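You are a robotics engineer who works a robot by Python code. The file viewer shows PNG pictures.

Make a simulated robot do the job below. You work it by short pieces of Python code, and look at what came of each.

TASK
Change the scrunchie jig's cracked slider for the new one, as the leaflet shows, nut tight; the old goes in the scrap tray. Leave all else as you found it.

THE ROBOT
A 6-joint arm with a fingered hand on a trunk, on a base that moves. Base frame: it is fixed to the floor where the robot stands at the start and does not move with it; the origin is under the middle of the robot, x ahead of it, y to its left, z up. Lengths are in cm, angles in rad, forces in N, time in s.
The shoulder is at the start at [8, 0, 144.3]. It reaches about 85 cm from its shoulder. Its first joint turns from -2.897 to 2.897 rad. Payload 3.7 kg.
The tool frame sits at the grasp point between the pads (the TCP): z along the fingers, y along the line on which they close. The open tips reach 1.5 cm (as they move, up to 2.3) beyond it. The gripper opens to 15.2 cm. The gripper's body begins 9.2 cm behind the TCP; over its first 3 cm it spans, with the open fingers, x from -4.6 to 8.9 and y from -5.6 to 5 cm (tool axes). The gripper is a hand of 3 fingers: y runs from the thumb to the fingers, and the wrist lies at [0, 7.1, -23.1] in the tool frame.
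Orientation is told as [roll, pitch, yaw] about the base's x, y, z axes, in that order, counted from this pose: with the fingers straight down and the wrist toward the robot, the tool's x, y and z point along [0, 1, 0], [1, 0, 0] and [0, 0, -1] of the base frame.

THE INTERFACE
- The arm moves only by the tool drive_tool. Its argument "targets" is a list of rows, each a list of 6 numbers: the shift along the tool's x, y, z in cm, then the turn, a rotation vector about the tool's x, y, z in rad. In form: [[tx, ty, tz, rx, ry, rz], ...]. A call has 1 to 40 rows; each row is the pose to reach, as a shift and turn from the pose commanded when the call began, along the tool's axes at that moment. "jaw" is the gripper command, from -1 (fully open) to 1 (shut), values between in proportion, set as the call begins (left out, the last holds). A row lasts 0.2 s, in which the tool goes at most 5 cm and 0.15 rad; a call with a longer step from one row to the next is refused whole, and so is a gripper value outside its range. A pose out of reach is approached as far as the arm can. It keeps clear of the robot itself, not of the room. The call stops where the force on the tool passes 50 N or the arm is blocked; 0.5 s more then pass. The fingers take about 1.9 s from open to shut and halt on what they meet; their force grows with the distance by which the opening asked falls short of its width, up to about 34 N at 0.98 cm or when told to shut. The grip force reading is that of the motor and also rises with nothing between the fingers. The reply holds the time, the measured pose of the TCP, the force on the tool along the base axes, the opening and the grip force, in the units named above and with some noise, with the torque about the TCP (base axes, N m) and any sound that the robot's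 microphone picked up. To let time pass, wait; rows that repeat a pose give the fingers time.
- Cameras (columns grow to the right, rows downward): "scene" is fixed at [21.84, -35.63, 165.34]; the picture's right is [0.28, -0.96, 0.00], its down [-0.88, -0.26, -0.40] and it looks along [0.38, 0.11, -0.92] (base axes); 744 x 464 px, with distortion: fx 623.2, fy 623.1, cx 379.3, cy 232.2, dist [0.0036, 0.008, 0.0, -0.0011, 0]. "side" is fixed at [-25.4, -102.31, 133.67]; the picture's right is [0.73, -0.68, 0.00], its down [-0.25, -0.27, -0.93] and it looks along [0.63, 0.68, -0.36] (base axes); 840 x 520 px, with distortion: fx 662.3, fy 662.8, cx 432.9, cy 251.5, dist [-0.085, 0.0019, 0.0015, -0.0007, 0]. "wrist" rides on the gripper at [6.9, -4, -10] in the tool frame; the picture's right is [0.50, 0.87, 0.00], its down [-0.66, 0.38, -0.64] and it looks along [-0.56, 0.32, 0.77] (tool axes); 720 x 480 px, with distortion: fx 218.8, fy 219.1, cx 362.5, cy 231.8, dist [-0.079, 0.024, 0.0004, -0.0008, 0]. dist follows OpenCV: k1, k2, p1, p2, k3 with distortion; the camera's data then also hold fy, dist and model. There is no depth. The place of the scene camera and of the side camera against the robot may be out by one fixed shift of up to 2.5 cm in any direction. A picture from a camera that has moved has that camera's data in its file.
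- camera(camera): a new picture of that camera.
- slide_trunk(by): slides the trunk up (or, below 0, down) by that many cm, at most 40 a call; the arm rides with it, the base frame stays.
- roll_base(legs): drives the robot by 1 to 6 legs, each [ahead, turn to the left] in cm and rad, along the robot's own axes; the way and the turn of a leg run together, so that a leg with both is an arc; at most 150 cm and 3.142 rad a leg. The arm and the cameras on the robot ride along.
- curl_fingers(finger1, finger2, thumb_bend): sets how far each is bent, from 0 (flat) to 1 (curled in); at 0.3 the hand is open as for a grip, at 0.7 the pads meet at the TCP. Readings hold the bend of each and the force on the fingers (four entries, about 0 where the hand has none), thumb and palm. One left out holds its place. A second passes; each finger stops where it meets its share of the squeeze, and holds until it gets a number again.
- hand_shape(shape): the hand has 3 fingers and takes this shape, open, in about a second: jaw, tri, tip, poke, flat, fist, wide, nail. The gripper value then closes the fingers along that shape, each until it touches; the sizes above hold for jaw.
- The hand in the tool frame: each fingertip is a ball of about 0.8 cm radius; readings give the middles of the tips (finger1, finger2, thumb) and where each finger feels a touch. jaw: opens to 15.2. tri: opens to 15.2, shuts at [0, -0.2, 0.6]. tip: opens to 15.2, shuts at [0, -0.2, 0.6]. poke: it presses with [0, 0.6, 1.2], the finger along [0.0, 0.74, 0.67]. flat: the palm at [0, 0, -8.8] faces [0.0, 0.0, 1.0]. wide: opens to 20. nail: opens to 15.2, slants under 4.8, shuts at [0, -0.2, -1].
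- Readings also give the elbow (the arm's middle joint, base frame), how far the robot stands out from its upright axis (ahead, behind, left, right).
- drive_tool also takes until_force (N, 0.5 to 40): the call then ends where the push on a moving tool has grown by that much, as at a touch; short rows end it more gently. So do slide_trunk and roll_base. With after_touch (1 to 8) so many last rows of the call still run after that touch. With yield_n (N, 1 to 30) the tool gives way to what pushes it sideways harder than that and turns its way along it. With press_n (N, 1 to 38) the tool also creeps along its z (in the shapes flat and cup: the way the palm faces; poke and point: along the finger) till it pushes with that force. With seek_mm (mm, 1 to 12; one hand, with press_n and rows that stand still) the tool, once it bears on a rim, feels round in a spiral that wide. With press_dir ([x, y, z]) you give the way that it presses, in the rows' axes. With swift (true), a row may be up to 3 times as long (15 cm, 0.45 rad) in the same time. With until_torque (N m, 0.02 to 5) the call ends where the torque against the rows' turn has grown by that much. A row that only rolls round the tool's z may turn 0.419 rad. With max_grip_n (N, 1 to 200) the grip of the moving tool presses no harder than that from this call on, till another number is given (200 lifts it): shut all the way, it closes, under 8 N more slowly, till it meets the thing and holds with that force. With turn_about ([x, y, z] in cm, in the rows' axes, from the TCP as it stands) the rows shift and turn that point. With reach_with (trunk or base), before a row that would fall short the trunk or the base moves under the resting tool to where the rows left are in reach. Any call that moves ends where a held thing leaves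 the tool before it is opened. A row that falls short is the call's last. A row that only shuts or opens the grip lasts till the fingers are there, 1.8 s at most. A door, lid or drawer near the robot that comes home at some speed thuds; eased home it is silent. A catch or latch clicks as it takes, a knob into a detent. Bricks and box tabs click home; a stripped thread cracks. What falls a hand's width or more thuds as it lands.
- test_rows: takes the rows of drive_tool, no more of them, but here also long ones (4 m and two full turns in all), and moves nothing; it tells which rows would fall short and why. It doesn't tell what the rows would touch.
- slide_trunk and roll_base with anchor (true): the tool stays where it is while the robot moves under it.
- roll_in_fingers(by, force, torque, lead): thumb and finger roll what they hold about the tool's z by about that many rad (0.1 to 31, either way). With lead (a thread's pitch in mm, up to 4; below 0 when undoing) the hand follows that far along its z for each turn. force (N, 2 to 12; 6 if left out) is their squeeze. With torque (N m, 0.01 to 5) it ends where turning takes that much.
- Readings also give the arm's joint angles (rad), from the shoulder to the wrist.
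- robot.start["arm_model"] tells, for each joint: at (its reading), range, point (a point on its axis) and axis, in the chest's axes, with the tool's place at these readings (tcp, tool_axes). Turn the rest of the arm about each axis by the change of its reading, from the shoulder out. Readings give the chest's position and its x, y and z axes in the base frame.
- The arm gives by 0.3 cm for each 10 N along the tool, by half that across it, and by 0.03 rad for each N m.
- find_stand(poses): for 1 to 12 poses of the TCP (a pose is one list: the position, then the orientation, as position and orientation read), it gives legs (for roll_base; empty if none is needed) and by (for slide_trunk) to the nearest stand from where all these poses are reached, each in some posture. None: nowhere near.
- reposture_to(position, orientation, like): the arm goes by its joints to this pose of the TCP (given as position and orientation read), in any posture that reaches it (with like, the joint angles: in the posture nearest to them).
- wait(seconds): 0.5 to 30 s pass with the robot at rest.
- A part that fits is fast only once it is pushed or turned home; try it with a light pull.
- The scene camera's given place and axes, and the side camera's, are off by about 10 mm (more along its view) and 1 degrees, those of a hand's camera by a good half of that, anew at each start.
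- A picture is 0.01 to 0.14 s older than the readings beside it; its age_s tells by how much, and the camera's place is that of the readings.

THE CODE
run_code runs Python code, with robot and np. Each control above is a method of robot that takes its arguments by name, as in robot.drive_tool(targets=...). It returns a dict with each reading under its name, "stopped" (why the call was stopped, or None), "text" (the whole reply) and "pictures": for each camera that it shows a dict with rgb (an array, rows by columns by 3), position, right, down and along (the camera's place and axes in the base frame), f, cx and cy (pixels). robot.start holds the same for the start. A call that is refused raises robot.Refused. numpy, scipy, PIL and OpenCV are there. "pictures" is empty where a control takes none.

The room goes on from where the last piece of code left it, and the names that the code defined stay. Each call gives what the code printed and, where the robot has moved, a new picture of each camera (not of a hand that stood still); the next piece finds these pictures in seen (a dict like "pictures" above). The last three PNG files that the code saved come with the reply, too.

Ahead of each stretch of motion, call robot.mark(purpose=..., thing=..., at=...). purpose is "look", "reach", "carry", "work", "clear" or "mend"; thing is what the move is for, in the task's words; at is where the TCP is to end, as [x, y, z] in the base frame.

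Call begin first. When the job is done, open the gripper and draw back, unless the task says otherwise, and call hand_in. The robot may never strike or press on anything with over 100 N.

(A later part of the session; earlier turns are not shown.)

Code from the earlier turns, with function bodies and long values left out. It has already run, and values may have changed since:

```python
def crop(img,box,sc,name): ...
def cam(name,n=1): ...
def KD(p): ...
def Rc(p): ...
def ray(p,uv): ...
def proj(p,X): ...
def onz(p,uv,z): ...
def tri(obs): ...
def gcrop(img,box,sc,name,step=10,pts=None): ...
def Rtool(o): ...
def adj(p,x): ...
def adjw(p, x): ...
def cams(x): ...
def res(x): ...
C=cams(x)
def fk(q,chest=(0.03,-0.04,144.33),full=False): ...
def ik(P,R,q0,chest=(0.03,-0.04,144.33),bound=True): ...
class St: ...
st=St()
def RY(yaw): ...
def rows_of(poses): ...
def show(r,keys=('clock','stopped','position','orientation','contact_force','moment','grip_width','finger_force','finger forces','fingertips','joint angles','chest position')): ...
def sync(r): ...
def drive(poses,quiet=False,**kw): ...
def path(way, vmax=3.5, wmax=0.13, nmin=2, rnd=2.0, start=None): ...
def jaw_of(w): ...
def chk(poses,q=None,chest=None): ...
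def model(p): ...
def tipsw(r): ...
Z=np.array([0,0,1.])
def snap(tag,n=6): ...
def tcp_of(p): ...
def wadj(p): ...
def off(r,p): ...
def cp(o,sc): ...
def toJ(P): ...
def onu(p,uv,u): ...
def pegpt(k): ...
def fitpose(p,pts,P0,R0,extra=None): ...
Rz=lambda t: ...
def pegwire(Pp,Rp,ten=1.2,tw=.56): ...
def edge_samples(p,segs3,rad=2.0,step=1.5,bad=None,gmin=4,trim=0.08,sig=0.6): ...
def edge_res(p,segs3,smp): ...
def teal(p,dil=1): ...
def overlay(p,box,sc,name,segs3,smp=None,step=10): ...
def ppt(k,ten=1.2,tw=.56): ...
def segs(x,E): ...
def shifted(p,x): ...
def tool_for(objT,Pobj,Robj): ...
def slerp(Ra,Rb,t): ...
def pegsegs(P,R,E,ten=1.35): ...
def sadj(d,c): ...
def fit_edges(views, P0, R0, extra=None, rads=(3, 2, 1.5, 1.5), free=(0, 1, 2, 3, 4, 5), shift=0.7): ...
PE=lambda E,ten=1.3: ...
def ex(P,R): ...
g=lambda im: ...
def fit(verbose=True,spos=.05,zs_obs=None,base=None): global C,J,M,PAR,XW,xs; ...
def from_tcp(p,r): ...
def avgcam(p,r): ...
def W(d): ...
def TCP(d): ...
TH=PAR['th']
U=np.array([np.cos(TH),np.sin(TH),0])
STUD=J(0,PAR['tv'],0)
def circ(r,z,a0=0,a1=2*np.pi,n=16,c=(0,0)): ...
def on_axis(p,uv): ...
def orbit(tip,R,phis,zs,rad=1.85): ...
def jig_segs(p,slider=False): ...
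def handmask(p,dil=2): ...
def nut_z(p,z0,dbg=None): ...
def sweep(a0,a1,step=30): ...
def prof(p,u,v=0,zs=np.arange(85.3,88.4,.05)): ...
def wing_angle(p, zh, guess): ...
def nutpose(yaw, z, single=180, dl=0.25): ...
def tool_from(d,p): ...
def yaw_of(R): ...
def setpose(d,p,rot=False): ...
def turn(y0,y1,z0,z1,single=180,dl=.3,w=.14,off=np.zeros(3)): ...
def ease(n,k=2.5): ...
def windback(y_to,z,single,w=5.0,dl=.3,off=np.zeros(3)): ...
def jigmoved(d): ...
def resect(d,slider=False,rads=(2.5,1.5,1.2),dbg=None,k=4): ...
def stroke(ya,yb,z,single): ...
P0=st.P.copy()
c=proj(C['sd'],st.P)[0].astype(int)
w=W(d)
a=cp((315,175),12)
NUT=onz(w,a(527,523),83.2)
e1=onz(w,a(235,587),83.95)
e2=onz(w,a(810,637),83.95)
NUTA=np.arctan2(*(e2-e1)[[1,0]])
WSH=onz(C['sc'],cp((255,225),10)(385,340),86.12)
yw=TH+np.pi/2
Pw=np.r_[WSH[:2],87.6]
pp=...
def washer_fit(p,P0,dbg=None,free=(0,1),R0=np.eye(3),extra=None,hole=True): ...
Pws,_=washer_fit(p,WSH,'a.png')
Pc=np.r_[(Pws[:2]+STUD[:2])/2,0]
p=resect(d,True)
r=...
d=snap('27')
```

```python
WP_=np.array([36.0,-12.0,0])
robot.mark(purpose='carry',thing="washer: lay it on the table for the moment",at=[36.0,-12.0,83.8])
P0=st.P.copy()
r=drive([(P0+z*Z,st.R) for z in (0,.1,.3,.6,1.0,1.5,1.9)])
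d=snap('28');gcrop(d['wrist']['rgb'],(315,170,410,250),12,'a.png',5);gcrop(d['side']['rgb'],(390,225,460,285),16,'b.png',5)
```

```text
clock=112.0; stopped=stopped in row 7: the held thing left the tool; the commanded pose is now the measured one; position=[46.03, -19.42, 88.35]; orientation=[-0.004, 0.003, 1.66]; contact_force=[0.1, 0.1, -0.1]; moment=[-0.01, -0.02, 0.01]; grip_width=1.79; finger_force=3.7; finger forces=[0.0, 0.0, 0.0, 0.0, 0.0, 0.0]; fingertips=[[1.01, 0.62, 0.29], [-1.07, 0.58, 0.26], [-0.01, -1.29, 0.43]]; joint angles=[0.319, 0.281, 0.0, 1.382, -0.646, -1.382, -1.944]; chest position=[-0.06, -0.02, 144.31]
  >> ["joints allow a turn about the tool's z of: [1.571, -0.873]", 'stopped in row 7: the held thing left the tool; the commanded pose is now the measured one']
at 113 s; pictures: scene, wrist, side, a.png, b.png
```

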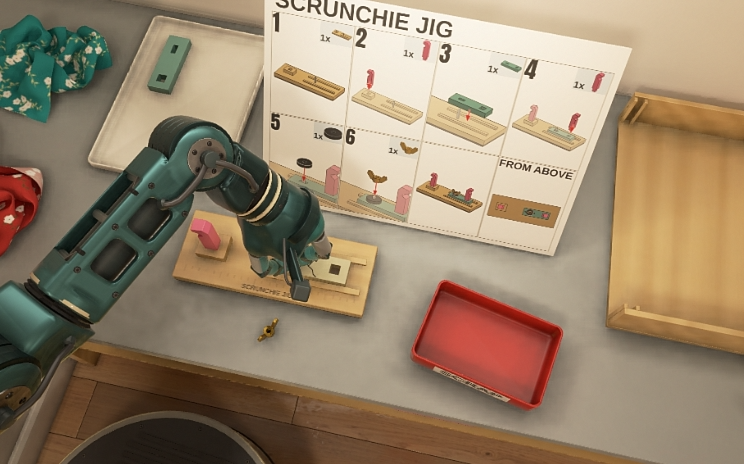

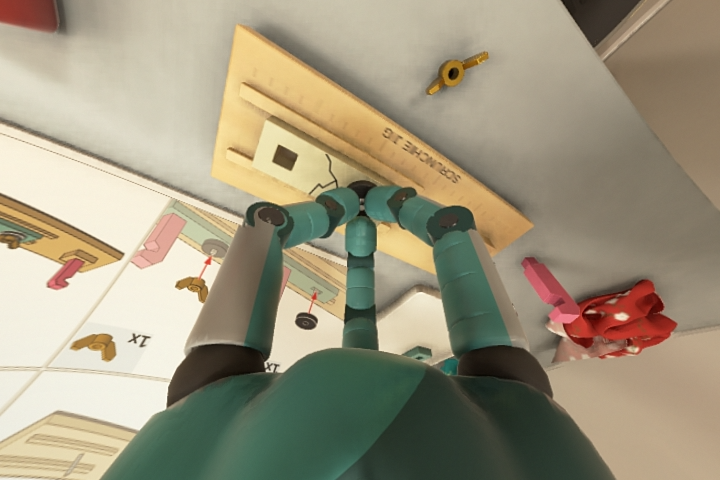

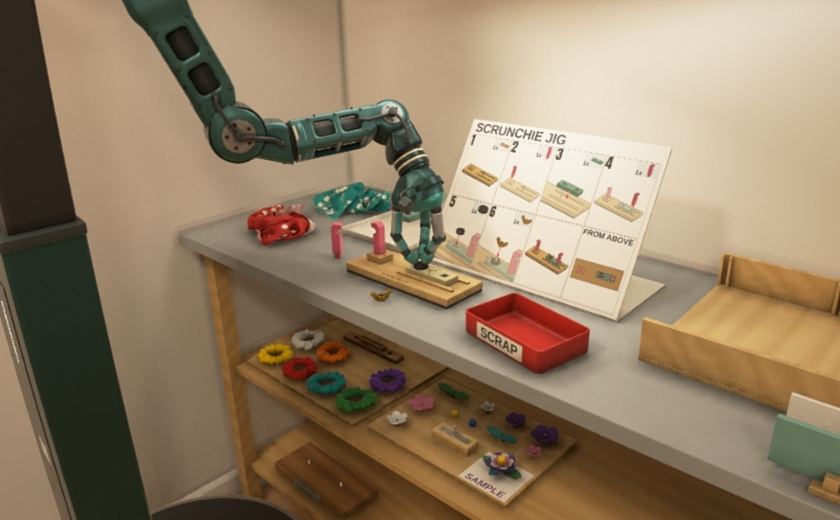

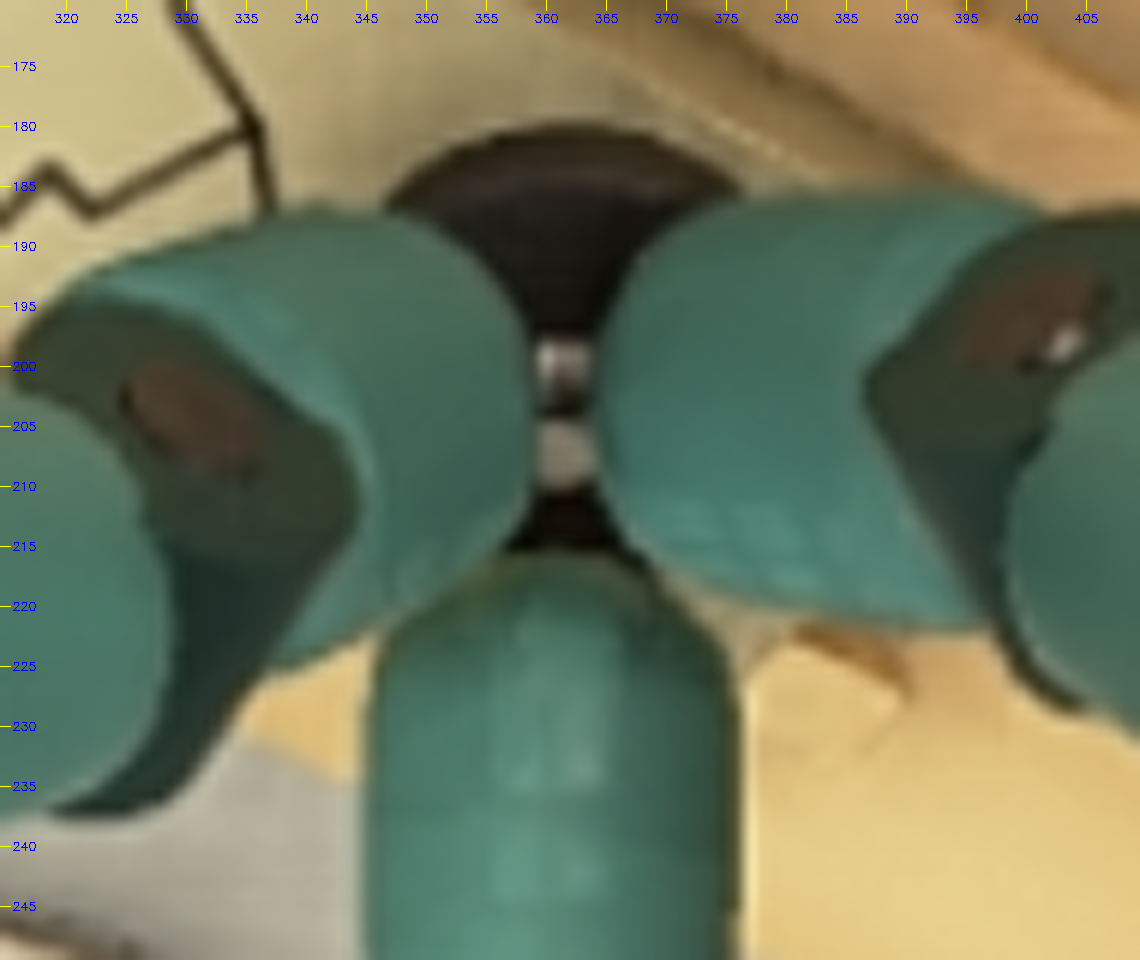

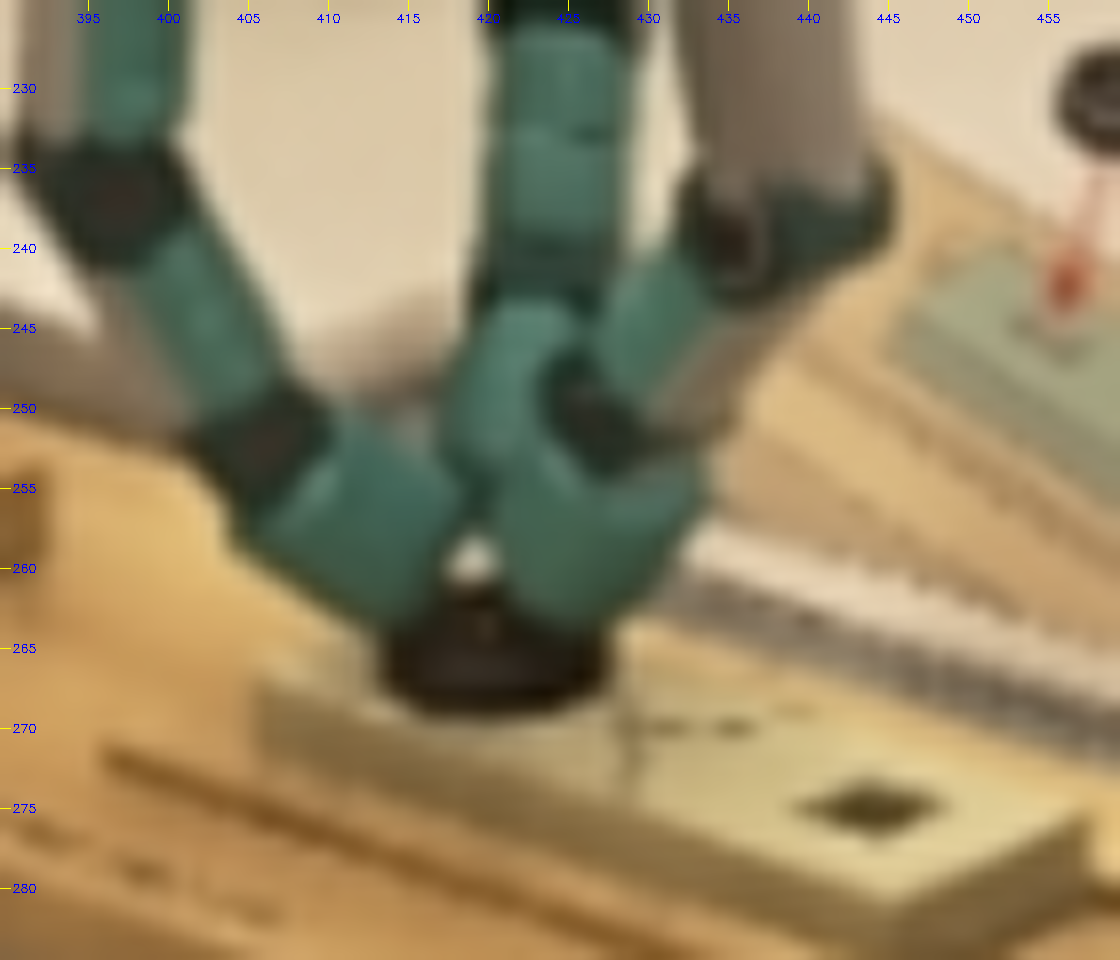

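```python
robot.mark(purpose='mend',thing="washer: grip again with the nail pinch",at=(STUD+87*Z).round(2).tolist())
r=robot.hand_shape(shape='nail');show(r);st.r=r
r=drive([(st.P,st.R)],jaw=jaw_of(3.9))
d=snap('29');p=resect(d,True);setpose(d,p)
Pws,_=washer_fit(p,Pws,'a.png');print(toJ(Pws));gcrop(d['side']['rgb'],(385,215,465,285),14,'b.png',5)
```

```text
clock=113.6; stopped=None; position=[46.03, -19.43, 88.36]; orientation=[-0.004, 0.003, 1.66]; contact_force=[-0.4, -0.3, 0.4]; moment=[0.0, 0.03, 0.03]; grip_width=14.45; finger_force=0.0; finger forces=[0.0, 0.1, 0.0, 0.0, 0.0, 0.0]; fingertips=[[7.1, 4.09, 0.74], [-6.77, 3.84, 0.8], [-0.03, -7.85, 0.9]]; joint angles=[0.318, 0.281, 0.0, 1.382, -0.646, -1.382, -1.946]; chest position=[-0.08, -0.03, 144.31]
clock=116.6; stopped=None; position=[46.03, -19.43, 88.36]; orientation=[-0.004, 0.003, 1.66]; contact_force=[-0.4, 0.1, 0.2]; moment=[-0.01, -0.02, -0.01]; grip_width=3.94; finger_force=0.1; finger forces=[0.0, 0.1, 0.0, 0.0, 0.0, 0.0]; fingertips=[[2.37, 1.44, -1.01], [-2.39, 1.44, -0.95], [-0.07, -2.81, -0.97]]; joint angles=[0.318, 0.281, 0.0, 1.382, -0.646, -1.382, -1.946]; chest position=[-0.08, -0.03, 144.31]
  >> ['mean force: [0.03, 0.18, -0.05]', "joints allow a turn about the tool's z of: [1.571, -0.873]"]
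resect [-0.038 -0.005 -0.031  0.001  0.     0.   ] 367 0.44
pose [-0.085 -2.502 88.348] [-0.004  0.001  1.662] was [-0.031 -2.523 88.35 ] [-0.004  0.003  1.66 ]
n [86] med 0.3 sd [0.006 0.006] shift []
[ 0.023 -2.409 86.12 ]
at 117 s; pictures: scene, wrist, side, a.png, b.png
```

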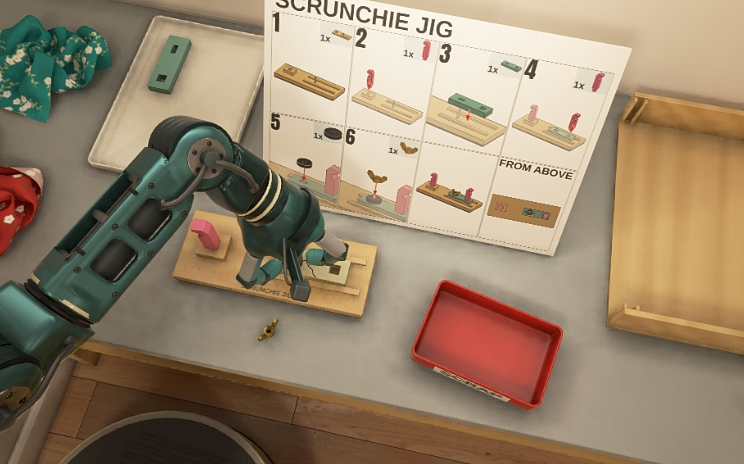

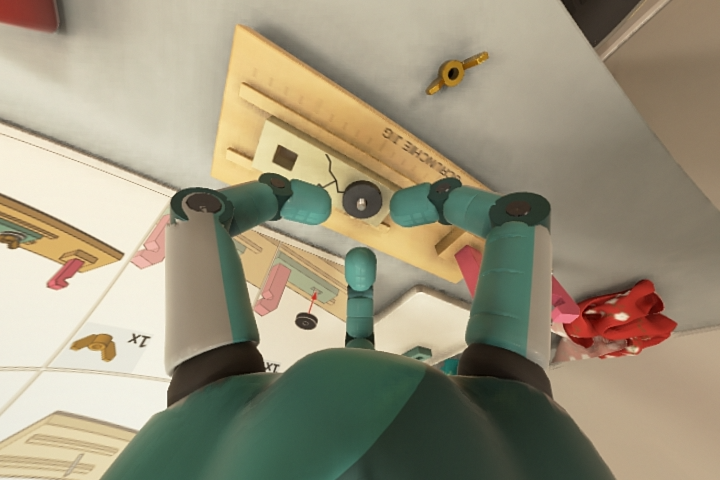

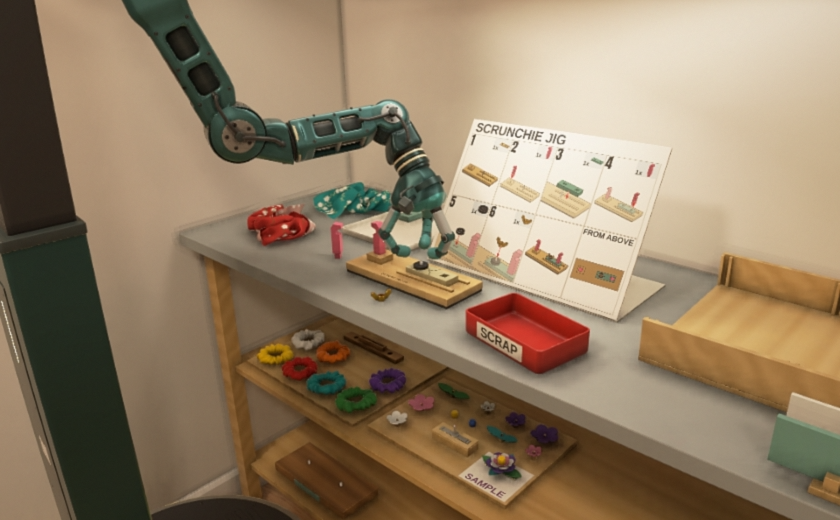

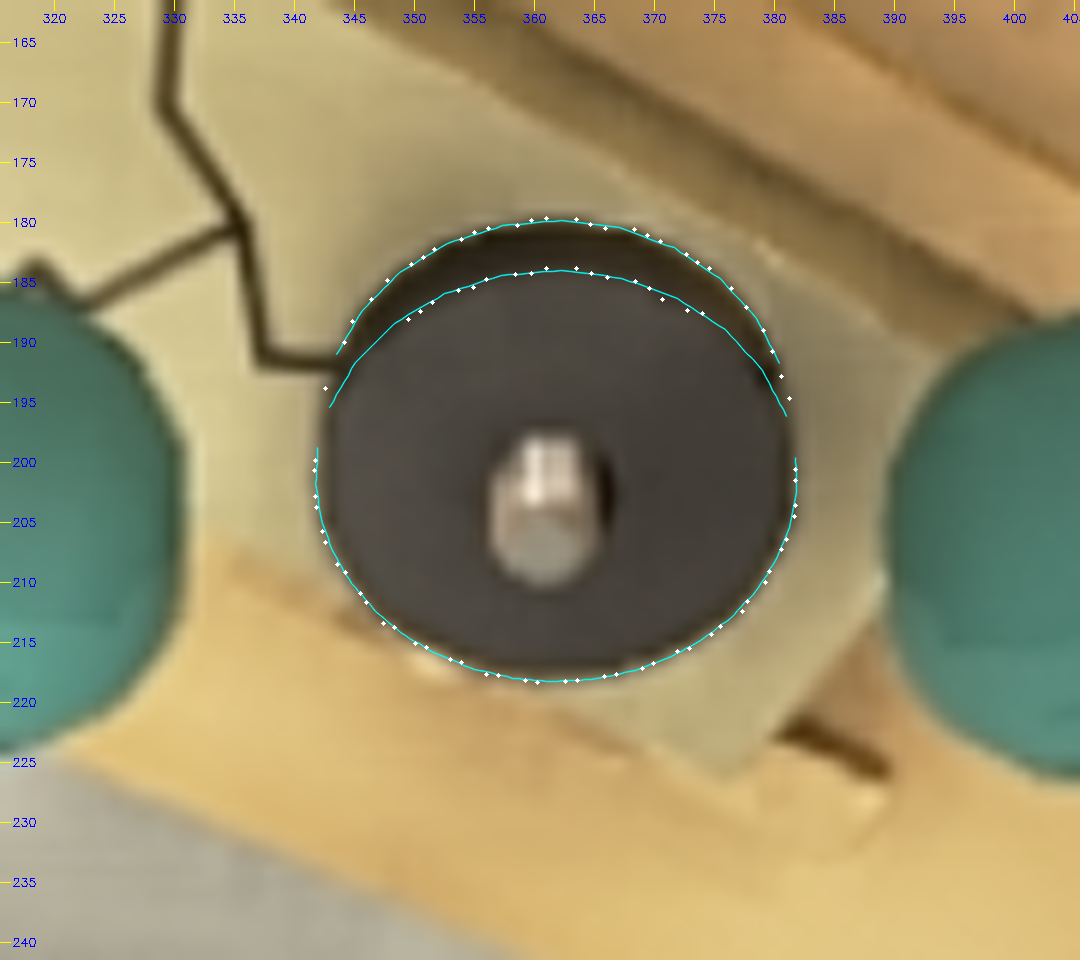

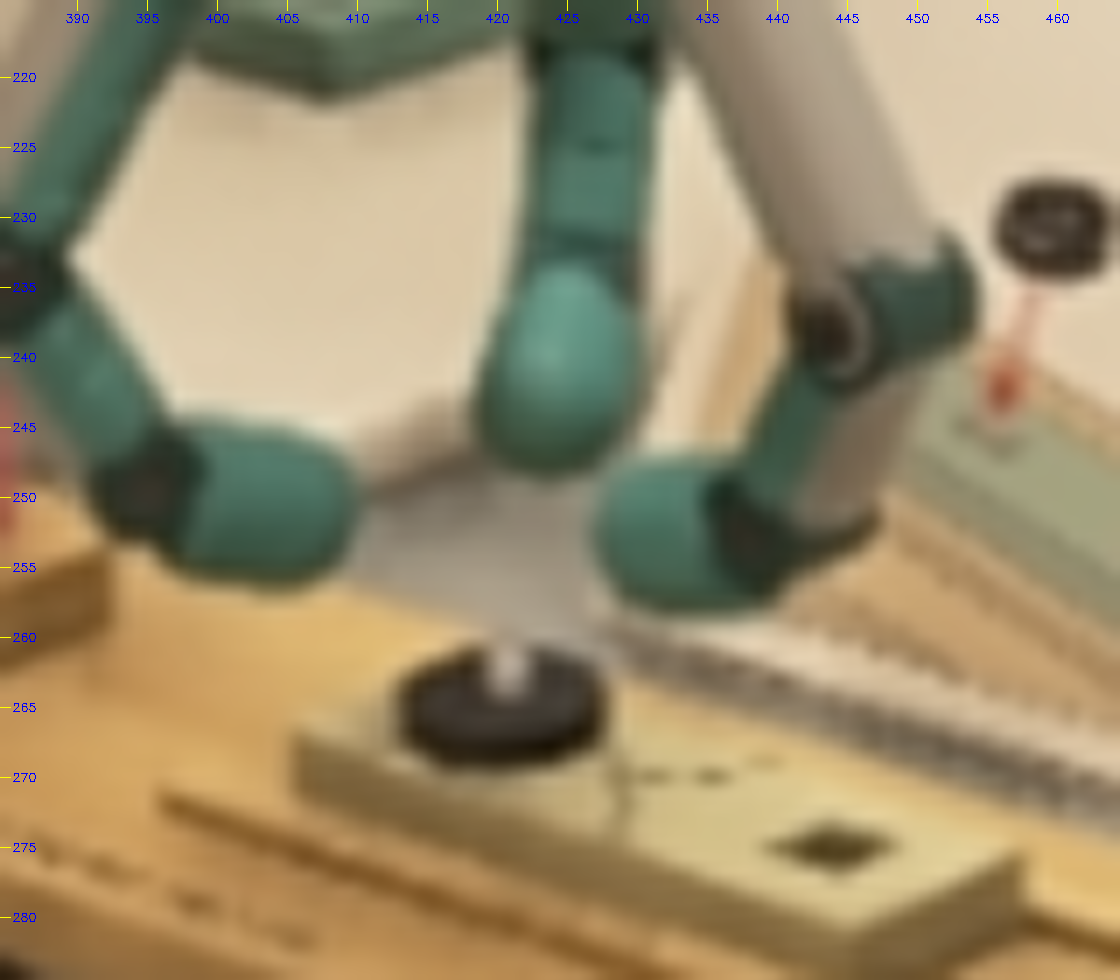

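```python
Pc=np.r_[(Pws[:2]+STUD[:2])/2,0]
pp=path([(Pc+86.1*Z,st.R)],vmax=1.0)
r=drive(pp,jaw=jaw_of(3.45),until_force=4)
assert not r['stopped']
r=drive([(st.P,st.R)]*6,press_n=3)
d=snap('30');p=resect(d,True);setpose(d,p)
Pws,_=washer_fit(p,Pws,'a.png');print(toJ(Pws));gcrop(d['side']['rgb'],(385,215,465,285),14,'b.png',5)
```

```text
clock=118.1; stopped=None; position=[46.02, -19.38, 86.08]; orientation=[-0.003, 0.004, 1.662]; contact_force=[-0.6, -0.4, -0.1]; moment=[0.01, 0.0, -0.05]; grip_width=3.34; finger_force=0.0; finger forces=[0.0, 0.1, 0.0, 0.0, 0.0, 0.0]; fingertips=[[2.08, 1.17, -1.08], [-2.21, 1.31, -0.98], [0.01, -2.47, -1.02]]; joint angles=[0.316, 0.288, 0.0, 1.285, -0.658, -1.312, -1.887]; chest position=[-0.07, -0.03, 144.31]
  >> ["joints allow a turn about the tool's z of: [2.443, -0.873]"]
clock=119.5; stopped=None; position=[46.05, -19.44, 85.45]; orientation=[-0.003, 0.004, 1.662]; contact_force=[-0.3, 0.2, 0.8]; moment=[0.03, 0.02, -0.01]; grip_width=3.37; finger_force=0.1; finger forces=[0.0, 0.6, 0.0, 0.0, 0.2, 0.0]; fingertips=[[2.08, 1.17, -1.08], [-2.21, 1.31, -0.98], [0.01, -2.47, -1.02]]; joint angles=[0.316, 0.291, 0.0, 1.257, -0.663, -1.292, -1.871]; chest position=[-0.08, -0.03, 144.32]
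  >> ['mean force: [-0.14, -0.09, 0.03]', 'touch: [-, [-1.64, 1.26, -0.17], -]', "joints allow a turn about the tool's z of: [1.571, -0.873]"]
resect [-0.042  0.046  0.005  0.002  0.     0.   ] 366 0.39
pose [-0.076 -2.434 85.461] [-0.004  0.001  1.662] was [-0.013 -2.545 85.45 ] [-0.003  0.004  1.662]
n [99] med 0.5 sd [0.005 0.006] shift []
[ 0.039 -2.398 86.12 ]
at 120 s; pictures: scene, wrist, side, a.png, b.png
```

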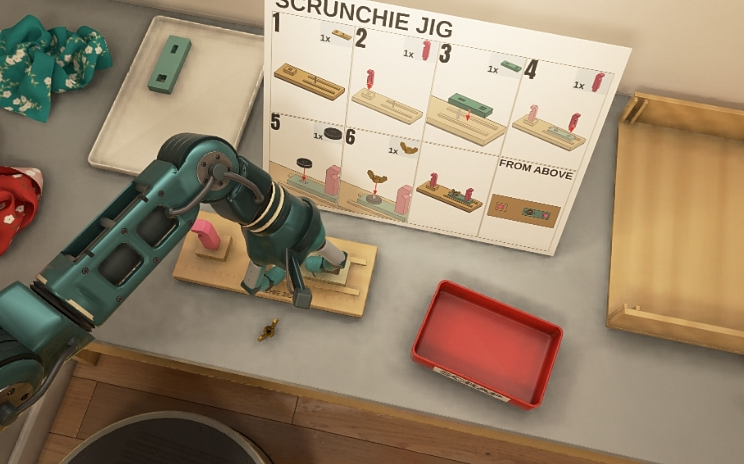

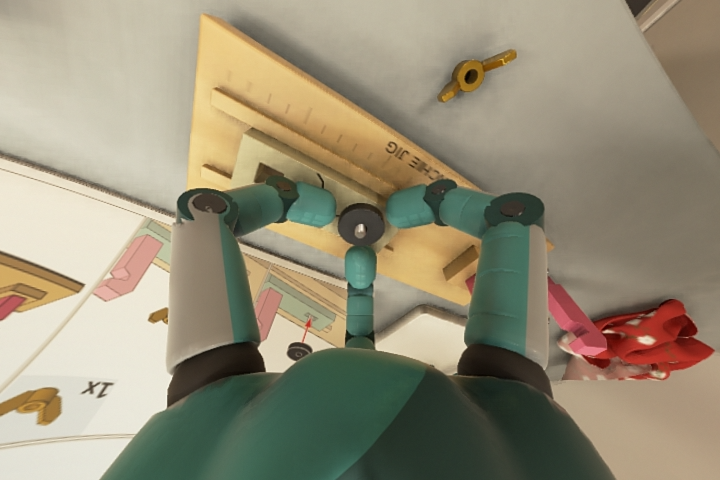

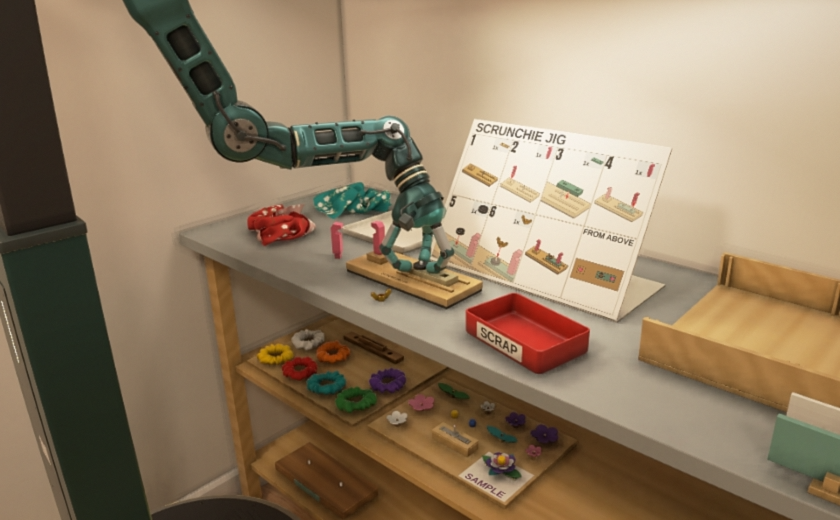

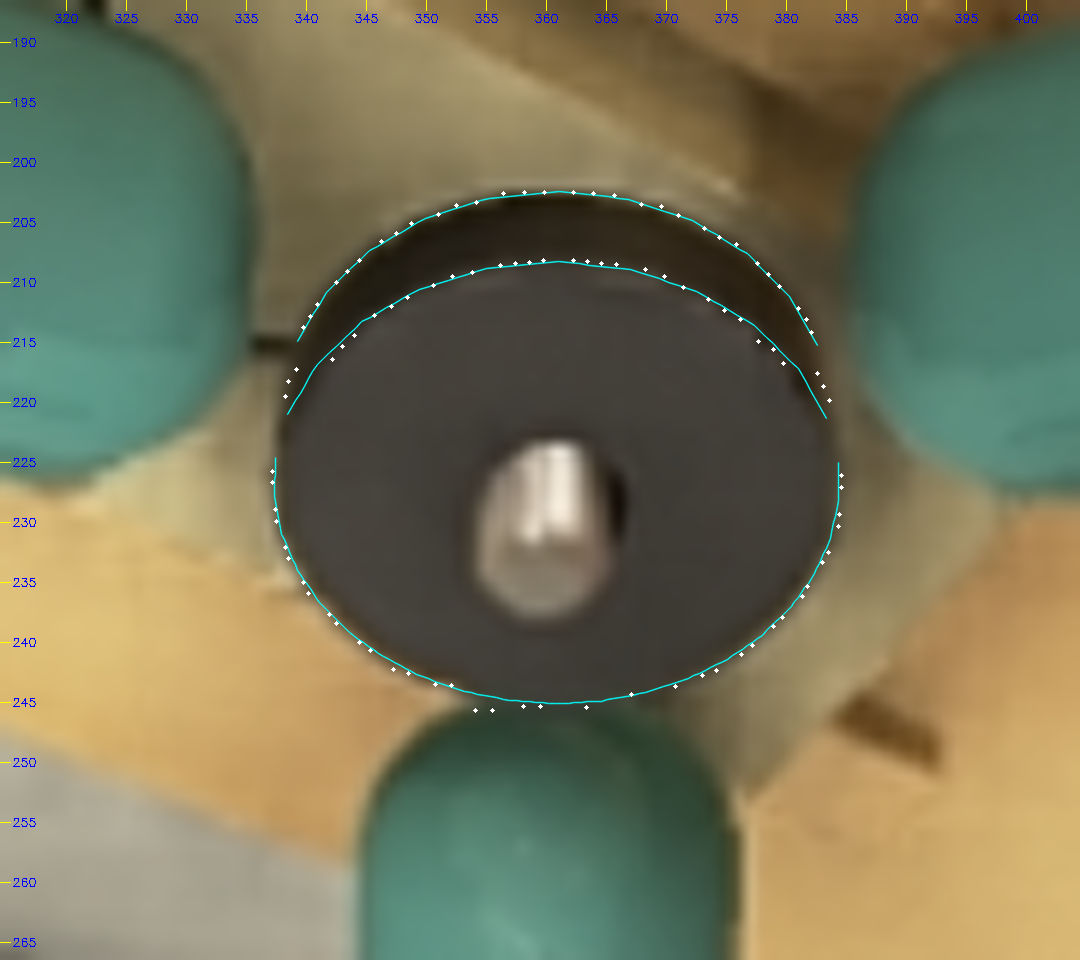

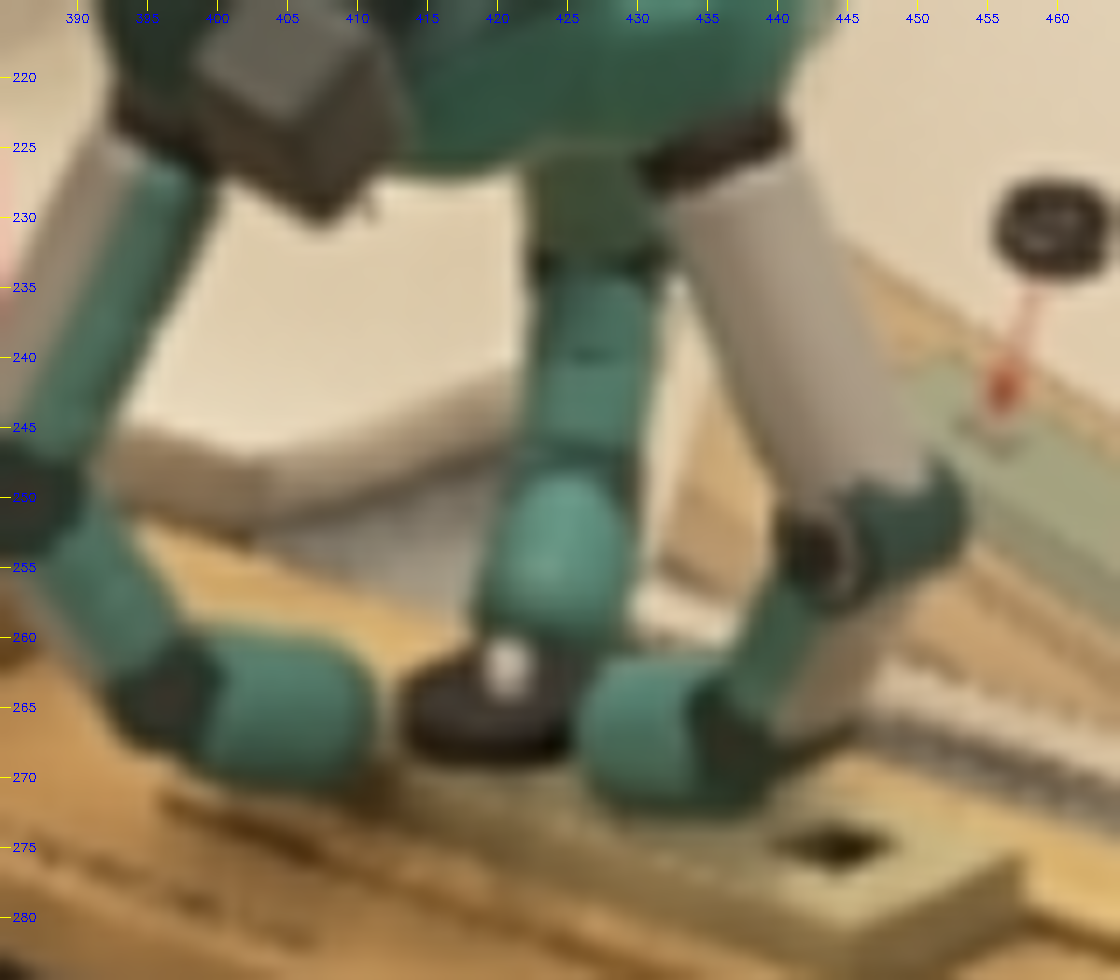

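```python
r=drive([(st.P+.05*U,st.R)]*3,press_n=3)
r=drive([(st.P,st.R)]*6,press_n=3,jaw=1,max_grip_n=5)
d=snap('31');p=resect(d,True);setpose(d,p)
Pws,_=washer_fit(p,Pws,'a.png');print(toJ(Pws));gcrop(d['side']['rgb'],(385,215,465,285),14,'b.png',5)
```

```text
clock=120.6; stopped=None; position=[46.09, -19.27, 85.33]; orientation=[-0.004, 0.006, 1.662]; contact_force=[0.0, -0.5, 3.4]; moment=[-0.01, 0.0, -0.01]; grip_width=3.37; finger_force=0.1; finger forces=[1.2, 1.0, 0.0, 0.1, 1.4, 0.0]; fingertips=[[2.17, 1.19, -0.96], [-2.21, 1.15, -0.98], [0.01, -2.47, -1.02]]; joint angles=[0.316, 0.295, 0.0, 1.248, -0.665, -1.286, -1.868]; chest position=[-0.01, 0.1, 144.27]
  >> ['mean force: [-0.81, -0.26, 3.75]', 'touch: [[1.51, 1.17, -0.18], [-1.57, 1.35, -0.15], [0.02, -2.48, -0.22]]', "joints allow a turn about the tool's z of: [1.571, -0.873]"]
clock=122.1; stopped=None; position=[46.07, -19.35, 85.38]; orientation=[-0.004, 0.004, 1.662]; contact_force=[-0.7, 0.0, 2.9]; moment=[0.03, 0.0, 0.01]; grip_width=2.49; finger_force=5.1; finger forces=[4.9, 4.2, 0.0, 0.1, 3.0, 0.0]; fingertips=[[1.73, 0.96, -1.09], [-1.76, 1.03, -1.1], [0.02, -2.0, -1.13]]; joint angles=[0.316, 0.295, 0.0, 1.244, -0.665, -1.286, -1.868]; chest position=[0.02, 0.11, 144.27]
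  >> ['mean force: [-0.08, -0.07, 2.4]', 'touch: [[1.31, 0.67, -0.86], [-1.2, 0.91, -0.86], [0.04, -1.46, -0.91]]', "joints allow a turn about the tool's z of: [1.571, -0.873]"]
resect [-0.    -0.005  0.008  0.002 -0.    -0.   ] 364 0.38
pose [ 0.02  -2.459 85.336] [-0.005  0.001  1.662] was [ 0.016 -2.457 85.38 ] [-0.004  0.004  1.662]
n [56] med 0.44 sd [0.008 0.008] shift []
[-0.005 -2.462 86.12 ]
at 122 s; pictures: scene, wrist, side, a.png, b.png
```

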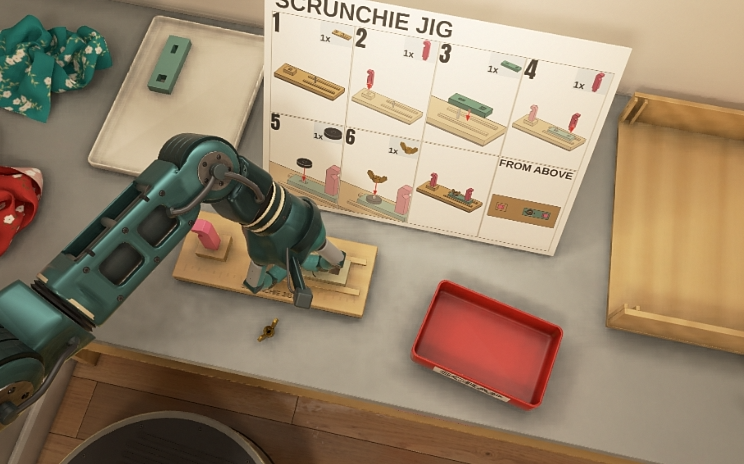

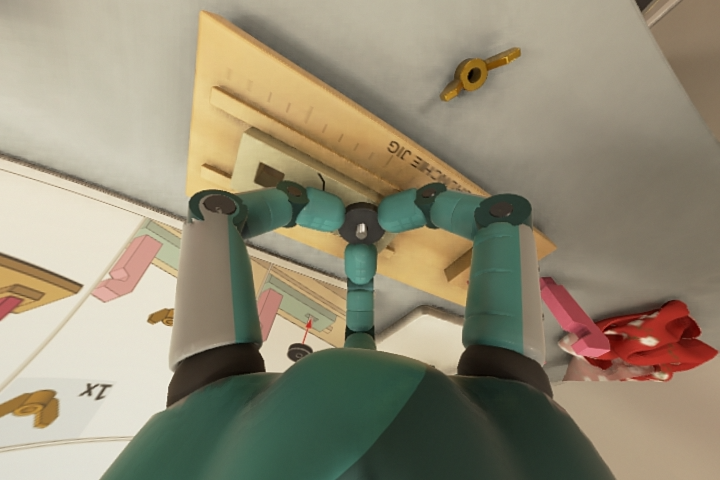

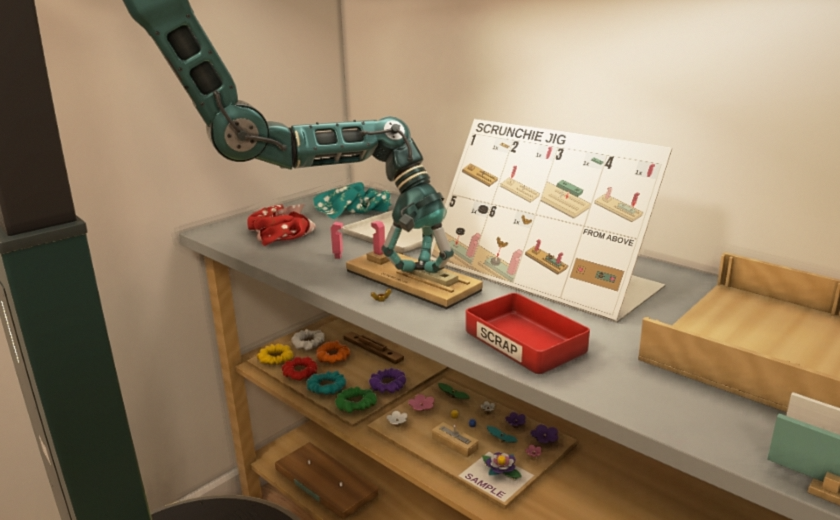

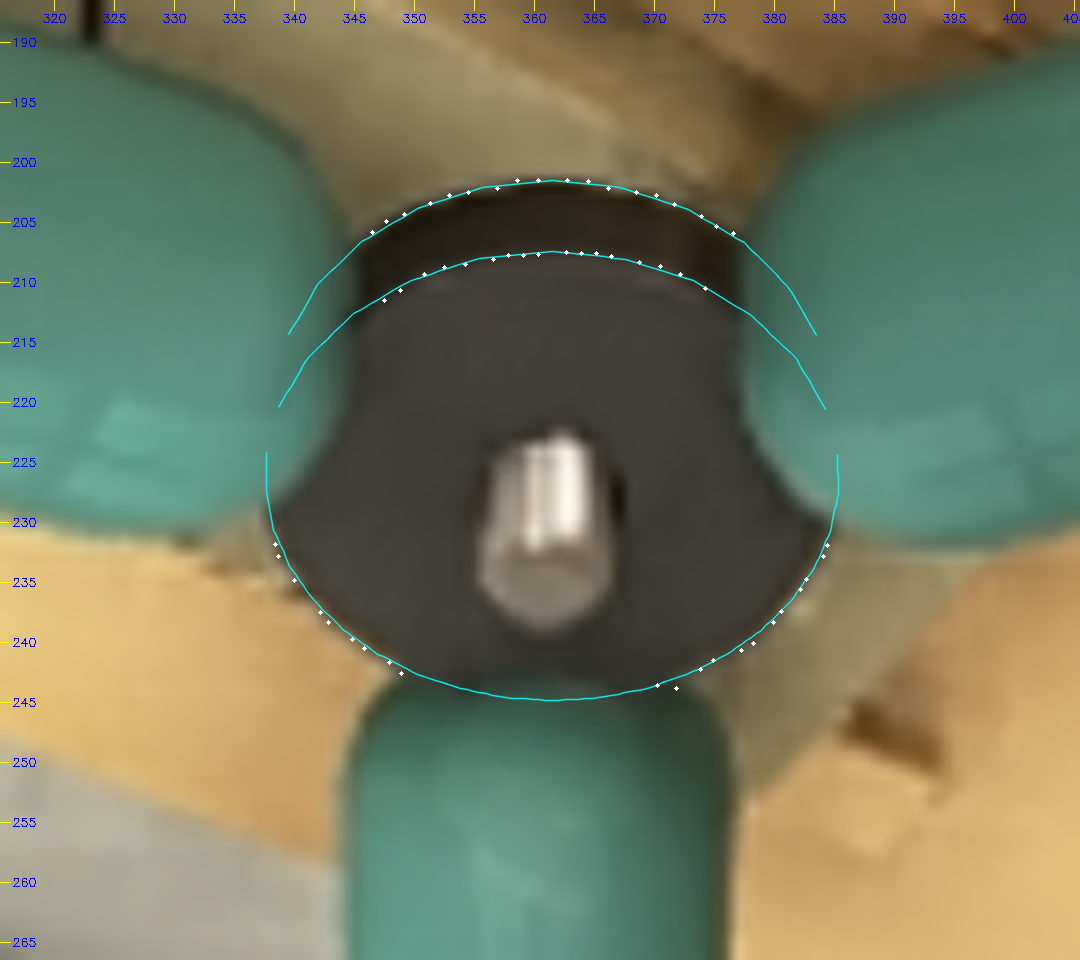

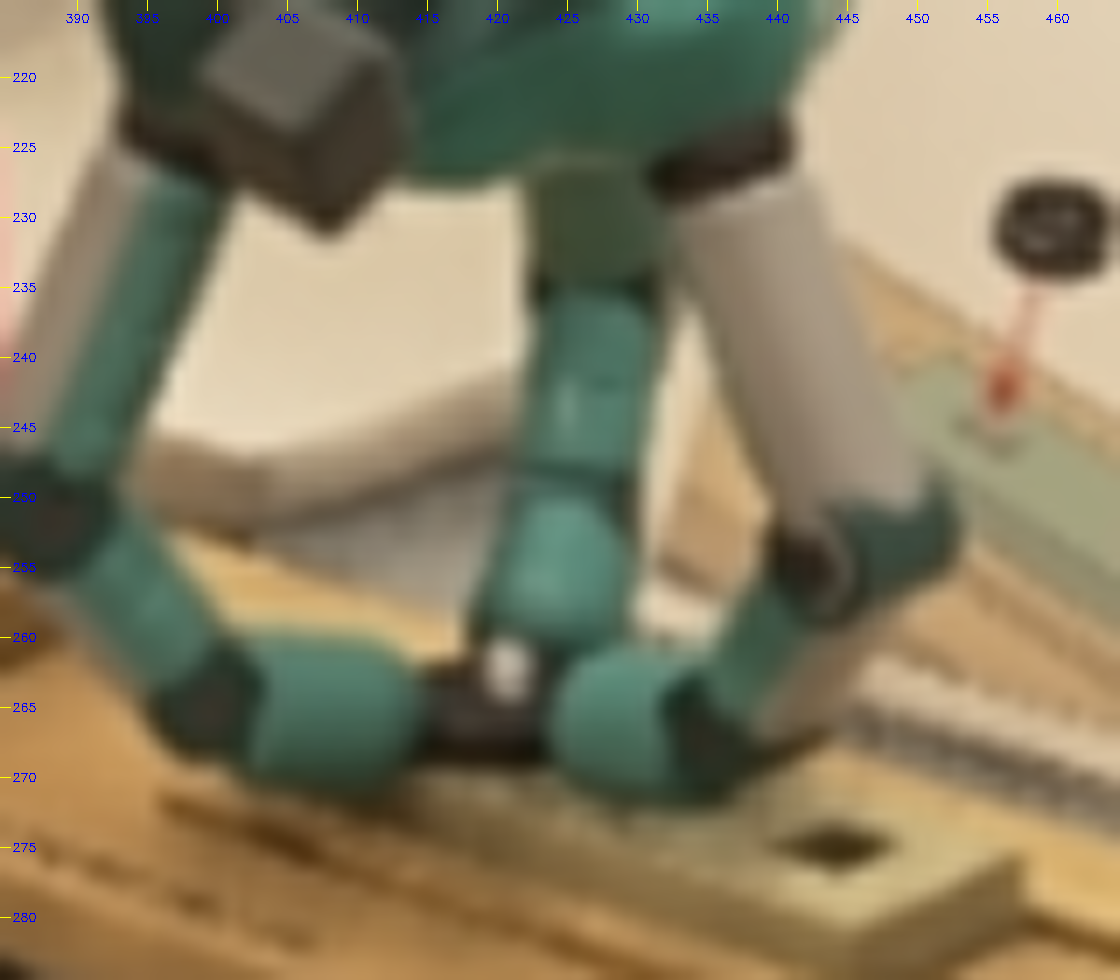

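```python
robot.mark(purpose='carry',thing="washer: lay it on the table for the moment",at=[36.0,-12.0,82.2])
P0=st.P.copy()
r=drive([(P0+z*Z,st.R) for z in (.8,1.6,2.2)])
d=snap('32');gcrop(d['wrist']['rgb'],(315,180,410,260),12,'a.png',5);gcrop(d['side']['rgb'],(385,215,465,285),14,'b.png',5)
```

```text
clock=123.2; stopped=None; position=[46.08, -19.32, 87.53]; orientation=[-0.003, 0.004, 1.662]; contact_force=[-0.1, 0.1, -0.3]; moment=[-0.03, -0.01, 0.0]; grip_width=2.44; finger_force=5.4; finger forces=[3.5, 3.0, 0.0, 0.0, 2.4, 0.0]; fingertips=[[1.73, 0.96, -1.09], [-1.76, 1.03, -1.1], [0.02, -2.0, -1.13]]; joint angles=[0.318, 0.284, 0.0, 1.344, -0.649, -1.356, -1.923]; chest position=[0.13, 0.01, 144.13]
  >> ['touch: [[1.2, 0.69, -0.9], [-1.12, 0.83, -0.92], [0.19, -1.44, -0.92]]', "joints allow a turn about the tool's z of: [5.061, -0.873]"]
at 123 s; pictures: scene, wrist, side, a.png, b.png
```

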